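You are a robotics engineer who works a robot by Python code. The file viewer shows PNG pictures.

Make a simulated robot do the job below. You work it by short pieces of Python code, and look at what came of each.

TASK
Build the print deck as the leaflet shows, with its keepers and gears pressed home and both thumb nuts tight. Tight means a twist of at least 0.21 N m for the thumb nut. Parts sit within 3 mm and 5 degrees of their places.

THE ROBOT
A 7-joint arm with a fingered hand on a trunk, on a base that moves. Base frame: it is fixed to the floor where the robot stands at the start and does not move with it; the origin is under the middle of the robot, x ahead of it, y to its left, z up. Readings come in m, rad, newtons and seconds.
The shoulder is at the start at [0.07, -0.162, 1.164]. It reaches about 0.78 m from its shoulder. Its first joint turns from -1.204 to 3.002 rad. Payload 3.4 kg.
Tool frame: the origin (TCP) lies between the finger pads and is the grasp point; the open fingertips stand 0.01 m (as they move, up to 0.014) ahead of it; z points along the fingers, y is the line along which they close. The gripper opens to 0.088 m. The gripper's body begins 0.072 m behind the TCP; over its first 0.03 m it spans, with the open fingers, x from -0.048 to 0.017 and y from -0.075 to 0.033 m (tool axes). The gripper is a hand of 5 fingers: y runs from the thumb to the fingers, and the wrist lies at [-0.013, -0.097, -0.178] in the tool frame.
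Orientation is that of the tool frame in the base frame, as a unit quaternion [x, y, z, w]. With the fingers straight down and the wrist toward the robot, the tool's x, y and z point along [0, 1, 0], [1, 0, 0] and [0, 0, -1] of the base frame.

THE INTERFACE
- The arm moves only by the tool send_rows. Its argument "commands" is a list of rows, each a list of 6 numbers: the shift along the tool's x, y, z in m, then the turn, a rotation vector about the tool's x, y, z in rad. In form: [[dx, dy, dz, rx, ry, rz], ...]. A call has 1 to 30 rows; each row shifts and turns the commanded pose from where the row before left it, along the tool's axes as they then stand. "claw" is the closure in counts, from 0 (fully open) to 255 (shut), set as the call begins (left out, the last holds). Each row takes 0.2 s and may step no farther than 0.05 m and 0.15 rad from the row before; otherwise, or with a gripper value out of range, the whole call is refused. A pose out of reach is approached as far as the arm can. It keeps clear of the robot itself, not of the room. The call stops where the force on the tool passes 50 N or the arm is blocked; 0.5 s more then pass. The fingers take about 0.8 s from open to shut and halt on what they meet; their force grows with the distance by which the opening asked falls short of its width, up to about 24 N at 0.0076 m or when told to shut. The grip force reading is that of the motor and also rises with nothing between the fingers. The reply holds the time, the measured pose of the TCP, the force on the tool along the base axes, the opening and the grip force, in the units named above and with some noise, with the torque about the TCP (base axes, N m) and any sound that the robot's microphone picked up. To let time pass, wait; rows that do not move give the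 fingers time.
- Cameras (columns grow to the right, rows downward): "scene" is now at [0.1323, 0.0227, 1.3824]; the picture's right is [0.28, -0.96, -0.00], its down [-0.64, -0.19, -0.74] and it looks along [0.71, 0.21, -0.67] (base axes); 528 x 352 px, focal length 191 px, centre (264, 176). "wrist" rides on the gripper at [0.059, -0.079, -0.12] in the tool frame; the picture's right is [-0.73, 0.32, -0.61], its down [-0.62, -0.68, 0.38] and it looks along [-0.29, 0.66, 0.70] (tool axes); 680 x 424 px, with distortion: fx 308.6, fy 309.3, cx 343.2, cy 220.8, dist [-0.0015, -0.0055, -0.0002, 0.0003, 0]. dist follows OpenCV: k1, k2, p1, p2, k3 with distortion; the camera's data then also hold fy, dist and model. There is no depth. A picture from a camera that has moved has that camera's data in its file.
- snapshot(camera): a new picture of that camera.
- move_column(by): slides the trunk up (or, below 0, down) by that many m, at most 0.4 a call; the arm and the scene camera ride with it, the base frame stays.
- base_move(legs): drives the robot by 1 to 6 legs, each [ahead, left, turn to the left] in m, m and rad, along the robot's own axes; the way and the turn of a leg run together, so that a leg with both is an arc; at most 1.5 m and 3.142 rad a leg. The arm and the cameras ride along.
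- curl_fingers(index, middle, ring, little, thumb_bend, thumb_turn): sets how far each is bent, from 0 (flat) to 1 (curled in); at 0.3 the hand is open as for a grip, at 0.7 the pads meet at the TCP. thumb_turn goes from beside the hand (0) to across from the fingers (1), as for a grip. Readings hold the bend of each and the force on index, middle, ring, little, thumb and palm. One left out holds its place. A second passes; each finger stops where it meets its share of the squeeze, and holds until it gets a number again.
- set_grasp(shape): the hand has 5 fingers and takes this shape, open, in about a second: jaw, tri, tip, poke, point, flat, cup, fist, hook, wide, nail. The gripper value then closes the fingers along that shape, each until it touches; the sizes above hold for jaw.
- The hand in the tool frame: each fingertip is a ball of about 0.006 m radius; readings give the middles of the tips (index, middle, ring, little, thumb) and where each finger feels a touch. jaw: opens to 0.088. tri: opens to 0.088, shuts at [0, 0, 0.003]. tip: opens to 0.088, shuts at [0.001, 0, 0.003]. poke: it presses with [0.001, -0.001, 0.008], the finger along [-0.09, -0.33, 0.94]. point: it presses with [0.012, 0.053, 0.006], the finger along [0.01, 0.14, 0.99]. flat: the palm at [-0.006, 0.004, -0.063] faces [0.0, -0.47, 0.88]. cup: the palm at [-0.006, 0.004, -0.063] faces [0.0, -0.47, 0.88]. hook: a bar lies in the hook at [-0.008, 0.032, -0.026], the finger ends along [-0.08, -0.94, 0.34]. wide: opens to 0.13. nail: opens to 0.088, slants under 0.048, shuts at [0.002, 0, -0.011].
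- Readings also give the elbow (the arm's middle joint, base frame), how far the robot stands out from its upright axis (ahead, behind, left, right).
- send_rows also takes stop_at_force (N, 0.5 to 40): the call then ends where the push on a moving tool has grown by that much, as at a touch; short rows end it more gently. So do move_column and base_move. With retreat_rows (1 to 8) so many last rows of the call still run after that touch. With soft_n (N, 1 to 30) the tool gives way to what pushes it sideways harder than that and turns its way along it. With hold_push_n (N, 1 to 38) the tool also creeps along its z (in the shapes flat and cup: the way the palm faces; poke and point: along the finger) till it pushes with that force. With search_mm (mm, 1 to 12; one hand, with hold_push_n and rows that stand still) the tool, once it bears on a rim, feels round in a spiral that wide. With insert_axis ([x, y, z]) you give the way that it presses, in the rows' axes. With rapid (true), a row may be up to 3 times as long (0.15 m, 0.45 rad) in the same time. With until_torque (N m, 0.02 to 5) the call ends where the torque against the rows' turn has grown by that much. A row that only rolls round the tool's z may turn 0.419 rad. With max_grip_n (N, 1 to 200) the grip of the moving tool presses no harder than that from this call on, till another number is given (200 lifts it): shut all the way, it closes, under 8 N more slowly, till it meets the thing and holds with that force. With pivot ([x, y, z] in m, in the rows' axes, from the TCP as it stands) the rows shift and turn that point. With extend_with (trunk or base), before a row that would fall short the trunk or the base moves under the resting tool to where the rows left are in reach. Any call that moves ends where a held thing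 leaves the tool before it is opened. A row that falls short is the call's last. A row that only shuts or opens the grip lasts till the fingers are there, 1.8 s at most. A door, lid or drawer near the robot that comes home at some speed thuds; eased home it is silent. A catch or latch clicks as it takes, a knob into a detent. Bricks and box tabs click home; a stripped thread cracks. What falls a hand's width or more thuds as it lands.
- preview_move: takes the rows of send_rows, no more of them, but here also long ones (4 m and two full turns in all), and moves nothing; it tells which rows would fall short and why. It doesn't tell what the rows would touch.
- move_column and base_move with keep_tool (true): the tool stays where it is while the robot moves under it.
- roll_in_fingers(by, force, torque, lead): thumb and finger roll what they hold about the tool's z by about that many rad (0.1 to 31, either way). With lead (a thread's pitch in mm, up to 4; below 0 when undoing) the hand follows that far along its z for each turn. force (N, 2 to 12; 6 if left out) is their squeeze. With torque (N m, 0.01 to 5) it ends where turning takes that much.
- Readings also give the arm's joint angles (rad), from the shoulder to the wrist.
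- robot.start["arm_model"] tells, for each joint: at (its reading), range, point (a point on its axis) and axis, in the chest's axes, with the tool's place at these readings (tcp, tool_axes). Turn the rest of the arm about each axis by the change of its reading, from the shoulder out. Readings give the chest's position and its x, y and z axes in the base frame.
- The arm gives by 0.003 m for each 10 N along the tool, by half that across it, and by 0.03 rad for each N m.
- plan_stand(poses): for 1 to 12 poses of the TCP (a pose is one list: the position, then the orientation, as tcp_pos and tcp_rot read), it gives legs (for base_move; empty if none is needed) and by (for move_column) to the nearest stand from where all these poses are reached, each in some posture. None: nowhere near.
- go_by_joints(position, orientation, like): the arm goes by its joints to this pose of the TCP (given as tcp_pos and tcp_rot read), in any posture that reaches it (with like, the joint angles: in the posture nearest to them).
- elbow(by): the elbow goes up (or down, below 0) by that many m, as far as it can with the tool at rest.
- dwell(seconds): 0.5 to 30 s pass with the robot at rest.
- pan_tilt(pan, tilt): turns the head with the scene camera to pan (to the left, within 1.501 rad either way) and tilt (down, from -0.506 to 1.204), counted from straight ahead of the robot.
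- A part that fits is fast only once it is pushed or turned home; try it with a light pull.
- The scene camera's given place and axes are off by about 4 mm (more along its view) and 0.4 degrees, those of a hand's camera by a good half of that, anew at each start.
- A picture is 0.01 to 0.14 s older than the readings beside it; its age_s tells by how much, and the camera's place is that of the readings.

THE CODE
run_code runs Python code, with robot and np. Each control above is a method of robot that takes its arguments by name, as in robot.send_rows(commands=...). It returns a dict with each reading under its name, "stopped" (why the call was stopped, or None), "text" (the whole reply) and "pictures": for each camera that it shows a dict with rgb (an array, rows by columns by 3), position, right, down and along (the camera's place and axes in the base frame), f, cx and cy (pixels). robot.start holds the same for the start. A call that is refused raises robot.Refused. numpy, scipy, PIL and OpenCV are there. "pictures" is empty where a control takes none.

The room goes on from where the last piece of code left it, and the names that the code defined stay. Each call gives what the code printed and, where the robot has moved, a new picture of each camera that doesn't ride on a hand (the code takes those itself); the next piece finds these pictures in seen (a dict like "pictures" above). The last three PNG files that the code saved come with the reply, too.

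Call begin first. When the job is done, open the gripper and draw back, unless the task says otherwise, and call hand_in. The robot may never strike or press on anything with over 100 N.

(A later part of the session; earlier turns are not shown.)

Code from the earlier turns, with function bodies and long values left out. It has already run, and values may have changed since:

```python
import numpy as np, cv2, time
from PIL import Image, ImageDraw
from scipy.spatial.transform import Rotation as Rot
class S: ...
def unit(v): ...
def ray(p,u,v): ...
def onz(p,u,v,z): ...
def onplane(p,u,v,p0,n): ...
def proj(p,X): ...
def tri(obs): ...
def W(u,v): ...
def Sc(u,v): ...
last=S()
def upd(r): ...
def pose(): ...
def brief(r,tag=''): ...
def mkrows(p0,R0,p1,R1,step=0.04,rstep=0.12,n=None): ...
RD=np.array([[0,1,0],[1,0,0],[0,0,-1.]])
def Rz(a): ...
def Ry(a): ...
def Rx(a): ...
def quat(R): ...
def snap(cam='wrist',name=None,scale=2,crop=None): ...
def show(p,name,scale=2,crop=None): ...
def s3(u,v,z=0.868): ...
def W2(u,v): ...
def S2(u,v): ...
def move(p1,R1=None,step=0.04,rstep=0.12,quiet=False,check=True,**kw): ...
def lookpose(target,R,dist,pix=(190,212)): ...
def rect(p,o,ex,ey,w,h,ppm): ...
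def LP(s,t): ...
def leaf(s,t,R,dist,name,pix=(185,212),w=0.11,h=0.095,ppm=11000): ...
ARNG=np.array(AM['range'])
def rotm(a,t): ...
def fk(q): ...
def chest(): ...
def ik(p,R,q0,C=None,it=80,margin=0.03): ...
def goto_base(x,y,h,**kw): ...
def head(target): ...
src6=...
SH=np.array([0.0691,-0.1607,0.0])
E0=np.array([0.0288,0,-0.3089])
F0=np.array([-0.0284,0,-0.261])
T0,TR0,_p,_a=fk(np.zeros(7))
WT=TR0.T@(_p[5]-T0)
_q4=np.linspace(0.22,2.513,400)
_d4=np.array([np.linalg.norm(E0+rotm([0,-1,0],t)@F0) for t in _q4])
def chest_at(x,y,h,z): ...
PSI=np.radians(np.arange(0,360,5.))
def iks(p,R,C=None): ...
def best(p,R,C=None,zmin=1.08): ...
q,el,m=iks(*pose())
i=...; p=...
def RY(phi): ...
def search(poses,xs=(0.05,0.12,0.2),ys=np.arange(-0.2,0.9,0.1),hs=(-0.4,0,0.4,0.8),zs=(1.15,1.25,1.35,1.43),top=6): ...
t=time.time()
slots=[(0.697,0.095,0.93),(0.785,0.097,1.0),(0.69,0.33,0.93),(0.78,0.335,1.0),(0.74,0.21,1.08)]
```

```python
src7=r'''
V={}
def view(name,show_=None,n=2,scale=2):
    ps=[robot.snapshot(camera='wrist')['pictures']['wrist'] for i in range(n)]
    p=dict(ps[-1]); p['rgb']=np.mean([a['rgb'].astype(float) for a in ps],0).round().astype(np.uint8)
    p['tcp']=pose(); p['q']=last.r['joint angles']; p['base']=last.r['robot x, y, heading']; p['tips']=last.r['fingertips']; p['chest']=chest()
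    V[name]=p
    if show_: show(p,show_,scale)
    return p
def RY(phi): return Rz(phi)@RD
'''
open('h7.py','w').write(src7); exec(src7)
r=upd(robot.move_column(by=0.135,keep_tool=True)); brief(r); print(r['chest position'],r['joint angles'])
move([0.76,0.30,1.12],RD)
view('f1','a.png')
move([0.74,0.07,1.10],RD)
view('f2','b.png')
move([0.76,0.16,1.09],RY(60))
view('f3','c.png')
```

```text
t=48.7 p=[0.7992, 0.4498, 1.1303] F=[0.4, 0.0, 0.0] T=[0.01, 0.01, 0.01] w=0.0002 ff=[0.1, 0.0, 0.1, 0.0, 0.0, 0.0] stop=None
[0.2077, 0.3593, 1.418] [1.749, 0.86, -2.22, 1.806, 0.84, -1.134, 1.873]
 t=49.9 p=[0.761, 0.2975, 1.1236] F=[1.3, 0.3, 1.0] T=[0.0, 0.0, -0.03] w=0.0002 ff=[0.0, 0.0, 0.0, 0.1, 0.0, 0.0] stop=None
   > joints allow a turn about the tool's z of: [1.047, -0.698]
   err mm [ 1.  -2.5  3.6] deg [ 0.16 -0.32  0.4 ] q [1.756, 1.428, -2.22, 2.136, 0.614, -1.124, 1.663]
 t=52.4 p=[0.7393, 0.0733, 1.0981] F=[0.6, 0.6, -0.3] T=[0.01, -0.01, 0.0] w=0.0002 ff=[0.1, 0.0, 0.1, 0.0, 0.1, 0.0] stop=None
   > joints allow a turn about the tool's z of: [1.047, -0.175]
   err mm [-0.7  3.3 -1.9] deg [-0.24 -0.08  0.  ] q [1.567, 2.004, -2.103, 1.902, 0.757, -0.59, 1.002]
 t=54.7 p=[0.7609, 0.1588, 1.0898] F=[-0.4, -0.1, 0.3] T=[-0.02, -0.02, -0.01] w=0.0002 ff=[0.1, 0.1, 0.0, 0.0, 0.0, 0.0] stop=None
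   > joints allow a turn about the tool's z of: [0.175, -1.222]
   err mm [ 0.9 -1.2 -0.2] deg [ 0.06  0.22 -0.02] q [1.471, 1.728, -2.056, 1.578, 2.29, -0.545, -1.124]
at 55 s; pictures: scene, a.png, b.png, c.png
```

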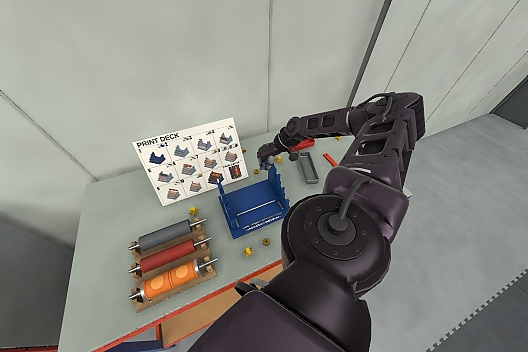

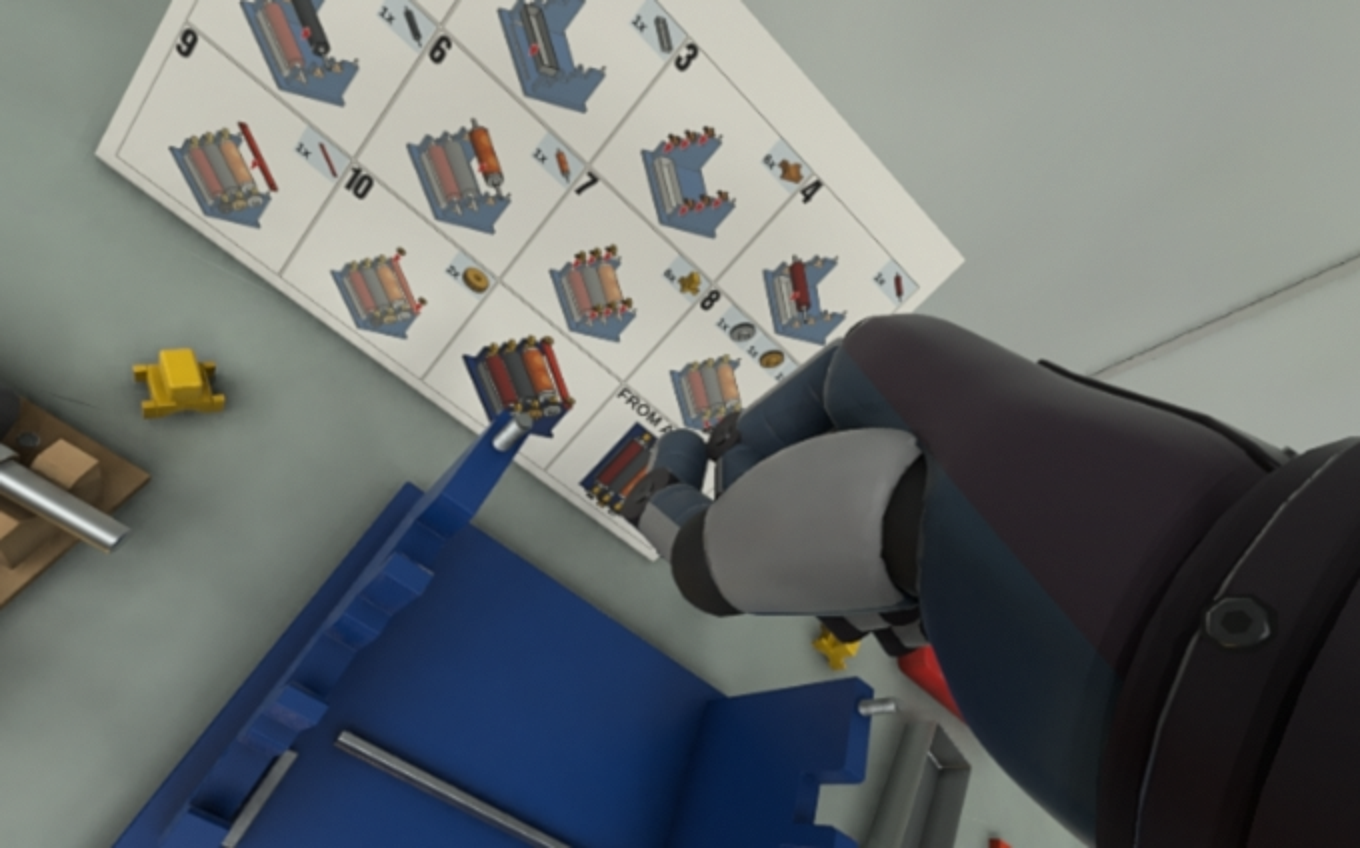

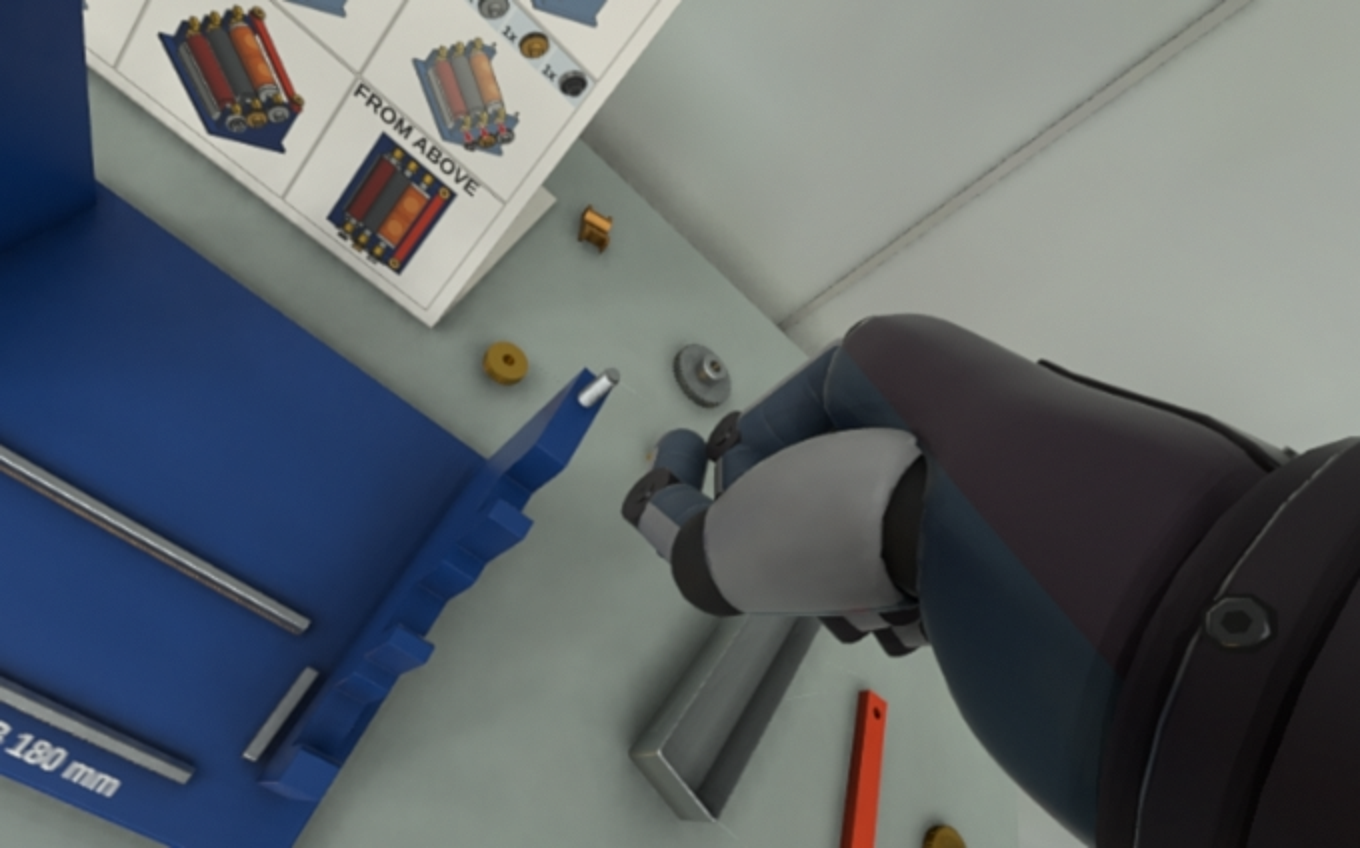

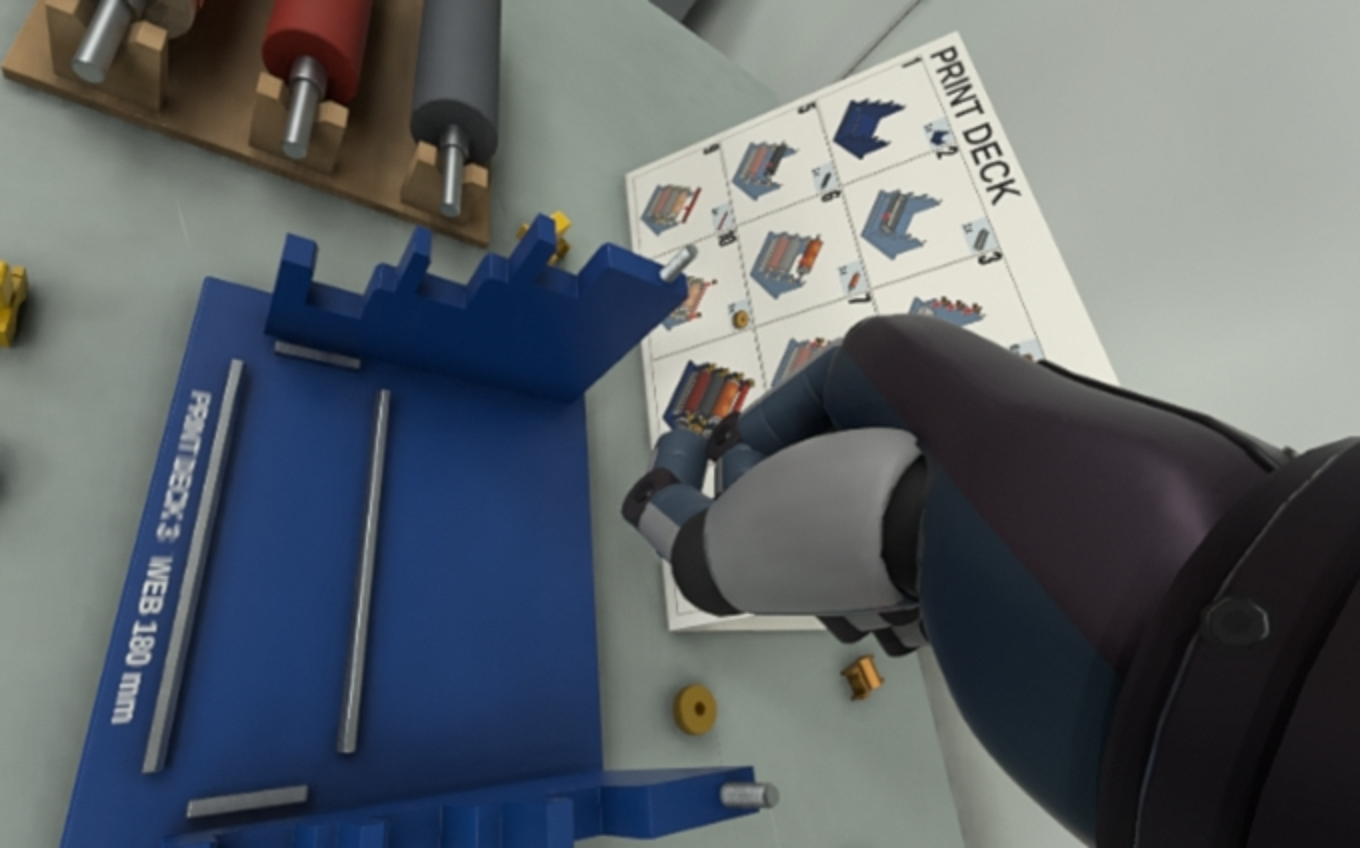

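```python
def campose(p):
    Rc=np.stack([p['right'],p['down'],p['along']],1); u,s,v=np.linalg.svd(Rc); return np.array(p['position']),u@v
def shift(a,b,box):
    x0,y0,x1,y1=box
    A=cv2.cvtColor(a['rgb'],cv2.COLOR_RGB2GRAY).astype(np.float32)[y0:y1,x0:x1]; B=cv2.cvtColor(b['rgb'],cv2.COLOR_RGB2GRAY).astype(np.float32)[y0:y1,x0:x1]
    M=np.eye(2,3,dtype=np.float32); cc,M=cv2.findTransformECC(A,B,M,cv2.MOTION_TRANSLATION,(3,100,1e-5),None,3); return M[:,2]
ref=view('t0')
seq=[[0,0,0,0,0,0]]*2
for k,rows in enumerate([[[0]*6],[[0]*6],[[0.02,0,0,0,0,0],[-0.02,0,0,0,0,0]],[[-0.02,0,0,0,0,0],[0.02,0,0,0,0,0]],[[0,0.02,0,0,0,0],[0,-0.02,0,0,0,0]],[[0,-0.02,0,0,0,0],[0,0.02,0,0,0,0]],[[0,0,-0.02,0,0,0],[0,0,0.02,0,0,0]],[[0]*6],[[0]*6]]):
    r=upd(robot.send_rows(commands=rows)); p=view('t')
    P,R=pose(); c,CR=chest(); Pf,Rf,_,_=fk(r['joint angles'])
    X1=onz(ref,95,290,0.88); X2=onz(ref,350,340,0.88)
    print(P,p['position'],R.T@(p['position']-P),CR@Pf+c,'img',shift(ref,p,(50,180,140,390)).round(2),'pred',(proj(p,X1)-[95,290]).round(2))
```

```text
[0.7609 0.1583 1.0895] [0.6717 0.1203 1.2095] [ 0.0587 -0.0777 -0.1197] [0.7584 0.1581 1.0903] img [ 0.36 -0.25] pred [-0.21  1.6 ]
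[0.7609 0.1583 1.0895] [0.6716 0.1203 1.2096] [ 0.0586 -0.078  -0.1197] [0.7587 0.158  1.0904] img [ 0.12 -0.23] pred [-0.27  1.66]
[0.7598 0.1581 1.0902] [0.671  0.1197 1.2108] [ 0.0583 -0.0777 -0.1203] [0.7577 0.1585 1.0911] img [0.32 0.91] pred [1.02 1.13]
[0.76   0.1577 1.0898] [0.6696 0.1197 1.2095] [ 0.0591 -0.0782 -0.1197] [0.7601 0.1589 1.0902] img [ 0.68 -0.59] pred [1.94 0.47]
[0.7596 0.1572 1.0899] [0.6705 0.1198 1.2109] [ 0.0586 -0.0769 -0.121 ] [0.7586 0.1582 1.0903] img [ 1.4  -0.82] pred [0.1  2.27]
[0.7598 0.1599 1.0875] [0.6704 0.1198 1.2082] [ 0.0574 -0.0796 -0.1205] [0.7585 0.1589 1.0891] img [0.39 0.73] pred [1.33 0.76]
[0.7599 0.1592 1.0891] [0.6696 0.1209 1.2103] [ 0.0591 -0.0785 -0.121 ] [0.7587 0.1594 1.0899] img [0.5 0.4] pred [2.37 2.92]
[0.7596 0.1591 1.0893] [0.6693 0.1208 1.2104] [ 0.0591 -0.0785 -0.1209] [0.7582 0.1593 1.09  ] img [1.19 0.25] pred [2.71 2.86]
[0.7598 0.159  1.0892] [0.6694 0.1208 1.2104] [ 0.0592 -0.0785 -0.121 ] [0.7583 0.1591 1.0898] img [0.87 0.19] pred [2.54 2.81]
at 61 s; pictures: scene
```

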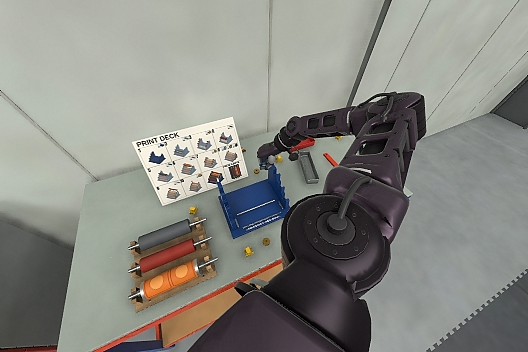

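```python
import datetime; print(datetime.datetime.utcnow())
src8=r'''
est=S(); est.p,est.R=np.array(last.r['tcp_pos'],float),Rot.from_quat(last.r['tcp_rot']).as_matrix(); est.v=1.0
LOG=[]
def meas(r): return np.array(r['tcp_pos'],float),Rot.from_quat(r['tcp_rot']).as_matrix()
def est_reset(r=None):
    est.p,est.R=meas(r or last.r); est.v=0.8
def est_step(rows,r,free=True):
    p,R=est.p.copy(),est.R.copy(); L=0
    for w in rows:
        p=p+R@np.array(w[:3]); R=R@Rot.from_rotvec(w[3:]).as_matrix(); L+=np.linalg.norm(w[:3])+0.2*np.linalg.norm(w[3:])
    pm,Rm=meas(r); inn=(pm-p)*1000; LOG.append((L,inn,np.degrees(Rot.from_matrix(Rm@R.T).as_rotvec())))
    if r['stopped'] or not free or np.linalg.norm(inn)>5: est_reset(r); return
    est.v+=0.01+min(0.6,(L*4)**2); k=est.v/(est.v+0.8)
    if L<1e-6: k=0
    est.p=p+k*(pm-p); est.R=Rot.from_rotvec(k*Rot.from_matrix(Rm@R.T).as_rotvec()).as_matrix()@R; est.v*=(1-k)
def rows_(rows,free=True,**kw):
    rows=[[float(a) for a in w] for w in rows]
    r=upd(robot.send_rows(commands=rows,**kw))
    if any(k in kw for k in ('hold_push_n','soft_n','search_mm','pivot')): free=False
    est_step(rows,r,free); return r
def move(p1,R1=None,step=0.04,rstep=0.12,quiet=False,check=True,settle=0,**kw):
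    if R1 is None: R1=est.R
    rows=mkrows(est.p,est.R,np.array(p1,float),R1,step,rstep)
    if check and len(rows)<=30:
        t=robot.preview_move(commands=rows)['text']
        if not t.startswith('every row'):
            print('PREVIEW:',t.split('\n')[0]); raise RuntimeError('not reachable')
    rows=rows+[[0]*6]*settle
    for i in range(0,len(rows),30):
        r=rows_(rows[i:i+30],**kw)
        if r['stopped']: break
    p,R=pose()
    if not quiet or r['stopped']:
        brief(r); print('   err mm',((p-np.array(p1))*1000).round(1),'deg',np.degrees(Rot.from_matrix(R@R1.T).as_rotvec()).round(2),'q',r['joint angles'])
    if r['stopped'] and 'stop_at_force' not in kw: raise RuntimeError('stopped')
    return r
def rel(d,**kw): return move(est.p+np.array(d,float),est.R,**kw)
def view(name,show_=None,n=2,scale=2):
    ps=[robot.snapshot(camera='wrist')['pictures']['wrist'] for i in range(n)]
    p=dict(ps[-1]); p['rgb']=np.mean([a['rgb'].astype(float) for a in ps],0).round().astype(np.uint8)
    p['tcp']=pose(); p['est']=(est.p.copy(),est.R.copy()); p['q']=last.r['joint angles']; p['base']=last.r['robot x, y, heading']; p['tips']=last.r['fingertips']; p['chest']=chest()
    V[name]=p
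    if show_: show(p,show_,scale)
    return p
def brief(r,tag=''):
    s=f"{tag} t={r.get('clock')} p={r.get('tcp_pos')} F={r.get('contact_force')} T={r.get('torque')} w={r.get('gripper_width')} ff={r.get('finger forces')} stop={r.get('stopped')}"
    print(s)
    known=('clock','tcp_pos','tcp_rot','contact_force','torque','gripper_width','finger_force','shape','bend','finger forces','fingertips','joint angles','elbow','trunk travel','robot x','stands out','chest','head pan','joints allow')
    for l in r['text'].split('\n'):
        if not l.startswith(known): print('   >',l)
'''
open('h8.py','w').write(src8); exec(src8)
move([0.77,0.24,1.07],RY(75)); view('f4','a.png')
move([0.76,0.12,1.12],RY(70),quiet=True)
move([0.77,0.0,1.05],RY(70)); view('f5','b.png')
move([0.73,-0.02,1.0],RY(50)); view('f6','c.png')
print(LOG)
```

```text
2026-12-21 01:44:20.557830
 t=62.5 p=[0.7713, 0.2379, 1.0696] F=[-0.1, -0.8, 0.1] T=[0.02, -0.01, -0.01] w=0.0002 ff=[0.0, 0.1, 0.0, 0.0, 0.0, 0.0] stop=None
   err mm [ 1.3 -2.1 -0.4] deg [-0.03 -0.23 -0.17] q [1.45, 1.504, -2.073, 1.527, 2.375, -0.555, -1.274]
PREVIEW: would fall short: row 3, 4 (row 3: joint 3, 5 at its end (1 is at the shoulder); short by 0.011 m and 0.0 rad; another posture of the arm reaches the last pose; with extend_with the robot looks for a place from which the rows are in reach)
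Traceback (most recent call last):
  File "code19", line 57, in <module>
    move([0.77,0.0,1.05],RY(70)); view('f5','b.png')
    ~~~~^^^^^^^^^^^^^^^^^^^^^^^^
RuntimeError: not reachable
at 64 s; pictures: scene, a.png
```

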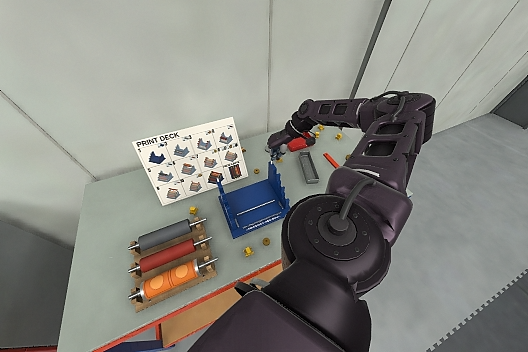

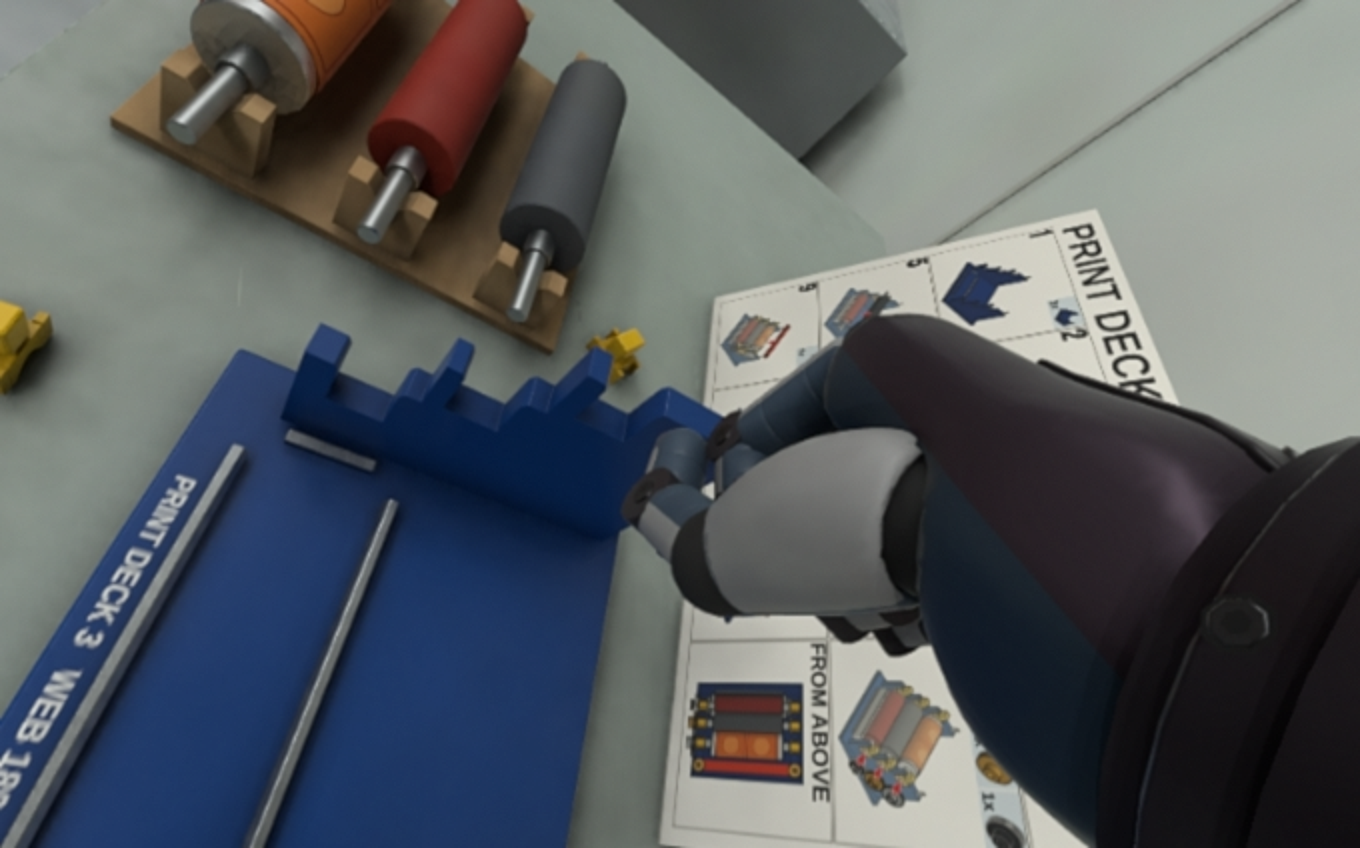

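```python
src9=r'''
def jmove(p,R,like=None,quiet=False,zmin=1.12):
    if like is None:
        like,m=best(p,R,zmin=zmin)
        if like is None: raise RuntimeError('no ik')
    r=upd(robot.go_by_joints(position=[float(a) for a in p],orientation=quat(R),like=[float(a) for a in like]))
    est.p,est.R=np.array(p,float),np.array(R); est.v=0.5; est_step([[1e-5,0,0,0,0,0]],r)
    if not quiet or r['stopped']: brief(r,'jmove'); print('   q',r['joint angles'],'want',np.round(like,2))
    if r['stopped']: raise RuntimeError('stopped')
    return r
def goto_base(x,y,h,**kw):
    x0,y0,h0=last.r['robot x, y, heading']; d=np.array([x-x0,y-y0]); 
    a=np.cos(h0)*d[0]+np.sin(h0)*d[1]; l=-np.sin(h0)*d[0]+np.cos(h0)*d[1]
    legs=[]
    if np.hypot(a,l)>0.004: legs.append([float(a),float(l),0.])
    if abs(h-h0)>0.02: legs.append([0.,0.,float(h-h0)])
    if not legs: return last.r
    r=upd(robot.base_move(legs=legs,**kw)); est_reset(r); print('base',r['robot x, y, heading'],r['tcp_pos'],r['stopped'])
    if r['stopped']: brief(r); raise RuntimeError('base stopped')
    return r
def column(z,**kw):
    by=z-last.r['chest position'][2]
    if abs(by)<0.008: return
    r=upd(robot.move_column(by=float(by),**kw)); est_reset(r); print('column',r['chest position'],r['tcp_pos'],r['stopped']); return r
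'''
open('h9.py','w').write(src9); exec(src9)
move([0.72,0.15,1.2],RY(60),quiet=True)
goto_base(0.2,0.05,0.6)
jmove([0.77,0.0,1.2],RY(70))
move([0.77,0.0,1.05],RY(70)); view('f5','a.png')
move([0.80,0.03,1.0],Rx(25)@RY(90)); view('f6','b.png')
head([0.8,-0.1,0.87])
```

```text
base [0.2027, 0.0491, 0.627] [0.7215, -0.1489, 1.2007] None
jmove t=72.3 p=[0.7707, 0.0006, 1.1998] F=[0.2, -0.5, 0.8] T=[0.0, 0.0, 0.03] w=0.0002 ff=[0.1, 0.0, 0.1, 0.0, 0.0, 0.0] stop=None
   q [0.005, 1.279, 0.14, 1.819, -1.574, 1.178, 2.726] want [ 0.01  1.25  0.16  1.81 -1.59  1.21  2.71]
 t=74.4 p=[0.7702, -0.0019, 1.0505] F=[-0.5, 0.4, -0.6] T=[-0.02, -0.02, 0.01] w=0.0002 ff=[0.1, 0.0, 0.0, 0.1, 0.0, 0.0] stop=None
   err mm [ 0.2 -1.9  0.5] deg [ 0.23 -0.04 -0.04] q [-0.031, 1.025, -0.038, 1.606, -1.737, 0.986, 2.471]
 t=76.0 p=[0.7993, 0.0299, 0.9995] F=[0.2, -0.4, -0.2] T=[0.0, -0.05, -0.01] w=0.0002 ff=[0.0, 0.0, 0.1, 0.0, 0.1, 0.0] stop=None
   err mm [-0.7 -0.1 -0.5] deg [-0.18 -0.16  0.2 ] q [0.379, 0.733, -0.049, 0.74, -1.295, 1.342, 1.363]
at 77 s; pictures: scene, a.png, b.png
```

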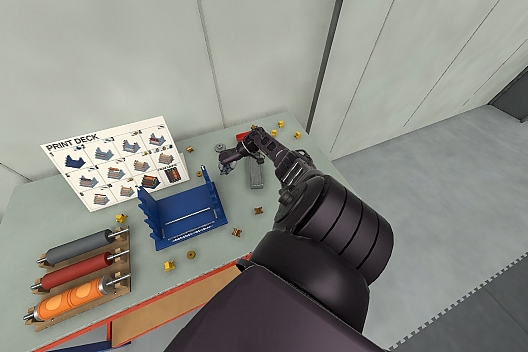

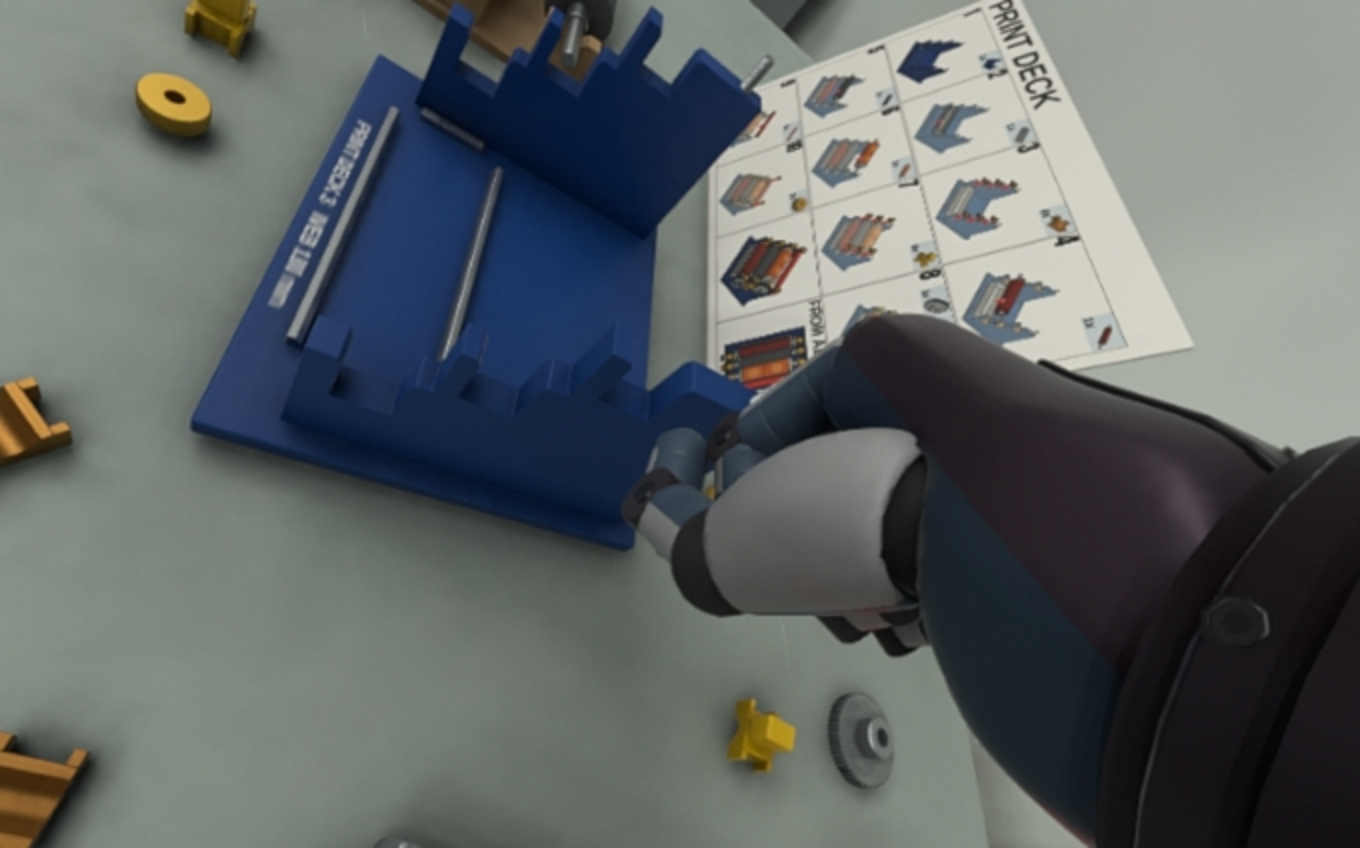

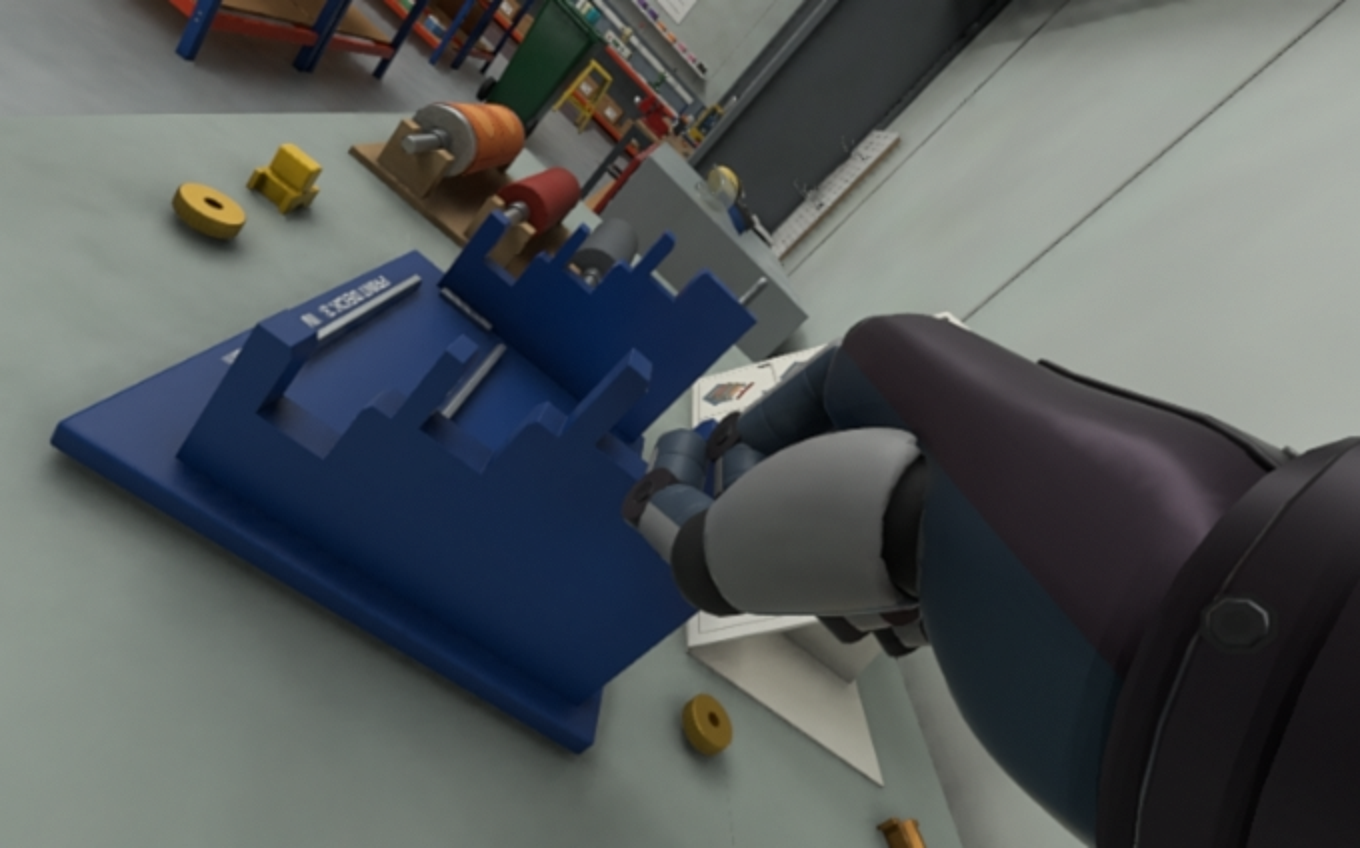

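```python
def O(n,u,v,s=2): return (V[n],(u+.5)/s-.5,(v+.5)/s-.5)
pts={'FL':[('f3',208,277),('f4',240,350),('f5',381,55),('f6',416,250)],
'FR':[('f5',192,423),('f6',57,426)],'BR':[('f6',592,742),('f5',632,541)],
'LIF':[('f3',265,331),('f4',282,417),('f5',417,103),('f6',438,287)],'ROF':[('f5',281,417),('f6',178,457)],
'LIB':[('f3',571,403),('f4',607,538),('f5',645,238)],
'SL':[('f1',523,424),('f3',692,249),('f5',770,59),('f6',764,281)],'SR':[('f1',893,706),('f2',612,376),('f3',770,795)],
'BL':[('f1',409,482)],
'nut2':[('f2',507,360),('f3',699,709),('f6',713,719)],'nut1':[('f5',175,97),('f6',213,203)],'gearG':[('f2',715,369),('f5',882,738)],'blkfar':[('f2',595,228),('f3',862,679)]}
T={}
for k,o in pts.items():
    if len(o)>1: T[k],res=tri([O(*a) for a in o]); print(k,T[k],res)
d=T['FL']-T['FR']; print(np.degrees(np.arctan2(-d[0],d[1])),np.linalg.norm(d)); d=T['SL']-T['SR']; print(np.degrees(np.arctan2(-d[0],d[1])),np.linalg.norm(d))
d=T['BR']-T['FR']; print(np.degrees(np.arctan2(d[1],d[0])),np.linalg.norm(d));d=T['LIB']-T['LIF']; print(np.degrees(np.arctan2(d[1],d[0])),np.linalg.norm(d))
```

```text
FL [0.6419 0.3503 0.8747] [1.2 1.8 0.7 0.5]
FR [0.6497 0.0732 0.8735] [0.1 0.3]
BR [0.8717 0.0874 0.8665] [0.2 0.2]
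LIF [0.6712 0.3272 0.8748] [1.1 1.7 1.  0.9]
ROF [0.6776 0.0884 0.874 ] [0.1 0.2]
LIB [0.8495 0.3331 0.876 ] [1.7 1.8 0.5]
SL [0.8322 0.3372 1.0325] [2.2 0.9 1.4 0.9]
SR [0.839  0.0976 1.0318] [1.6 0.5 3.1]
nut2 [0.9374 0.1329 0.875 ] [1.5 1.3 0.5]
nut1 [0.578  0.2356 0.8727] [0.2 0.3]
gearG [ 1.0684 -0.0028  0.8853] [1.3 1.8]
blkfar [1.1949 0.1524 0.8087] [0.7 0.8]
1.6169488228059026 0.2771944235995711
1.6067993101254237 0.23971268817788216
3.6607126721007655 0.22248298895685537
1.9160613829444273 0.1784031083861634
at 77 s; pictures: none, as the robot has not moved
```

```python
F0=np.array([0.6458,0.2118,0.8745]); FR=Rz(1.65)
def fw(x,y,z): return F0+FR@np.array([x,y,z])/1000
def wf(P): return FR.T@(np.array(P)-F0)*1000
for k in T: print(k,wf(T[k]).round(1))
def gridimg(p,o,ex_,ey_,u0,u1,v0,v1,ppm=6,g=10,gain=1.0,gamma=1.0,col=(255,255,0)):
    # plane point = o + ex_*u/1000 + ey_*v/1000 ; u right, v up ; mm
    o=np.array(o); ex_=np.array(ex_,float); ey_=np.array(ey_,float)
    im=rect(p,o+ex_*u0/1000+ey_*v1/1000,ex_,-ey_,(u1-u0)/1000,(v1-v0)/1000,ppm*1000)
    im=(np.clip(im/255.*gain,0,1)**gamma*255).astype(np.uint8)
    I=Image.fromarray(im); D=ImageDraw.Draw(I)
    for u in np.arange(np.ceil(u0/g)*g,u1,g):
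        D.text(((u-u0)*ppm+2,0),str(int(u)),fill=col)
        for v in np.arange(np.ceil(v0/g)*g,v1,g):
            x,y=(u-u0)*ppm,(v1-v)*ppm; D.line([x-2,y,x+2,y],fill=col); D.line([x,y-2,x,y+2],fill=col)
    for v in np.arange(np.ceil(v0/g)*g,v1,g): D.text((0,(v1-v)*ppm),str(int(v)),fill=col)
    return I
def hcat(ims,name=None,cols=None):
    cols=cols or len(ims); w=max(i.width for i in ims); h=max(i.height for i in ims); rows=(len(ims)+cols-1)//cols
    I=Image.new('RGB',(w*cols,h*rows))
    for k,i in enumerate(ims): I.paste(i,(w*(k%cols),h*(k//cols)))
    if name: I.save(name)
    return I
gridimg(V['f6'],fw(0,-125,0),FR[:,0],[0,0,1],10,215,-15,165,6,gain=2).save('a.png')
gridimg(V['f5'],fw(0,114.5,0),FR[:,0],[0,0,1],10,215,-15,165,6,gain=1.6).save('b.png')
```

```text
FL [  0.1 138.5   0.2]
FR [  -0.1 -138.7   -1. ]
BR [ 222.2 -130.9   -8. ]
LIF [ 28.7 114.6   0.3]
ROF [  28.3 -124.3   -0.5]
LIB [207.1 115.4   1.5]
SL [190. 120. 158.]
SR [ 189.8 -119.7  157.3]
nut2 [289.2 -87.2   0.5]
nut1 [-67.   25.8  -1.8]
gearG [ 416.3 -226.7   10.8]
blkfar [547.2 -75.2 -65.8]
at 77 s; pictures: a.png, b.png
```

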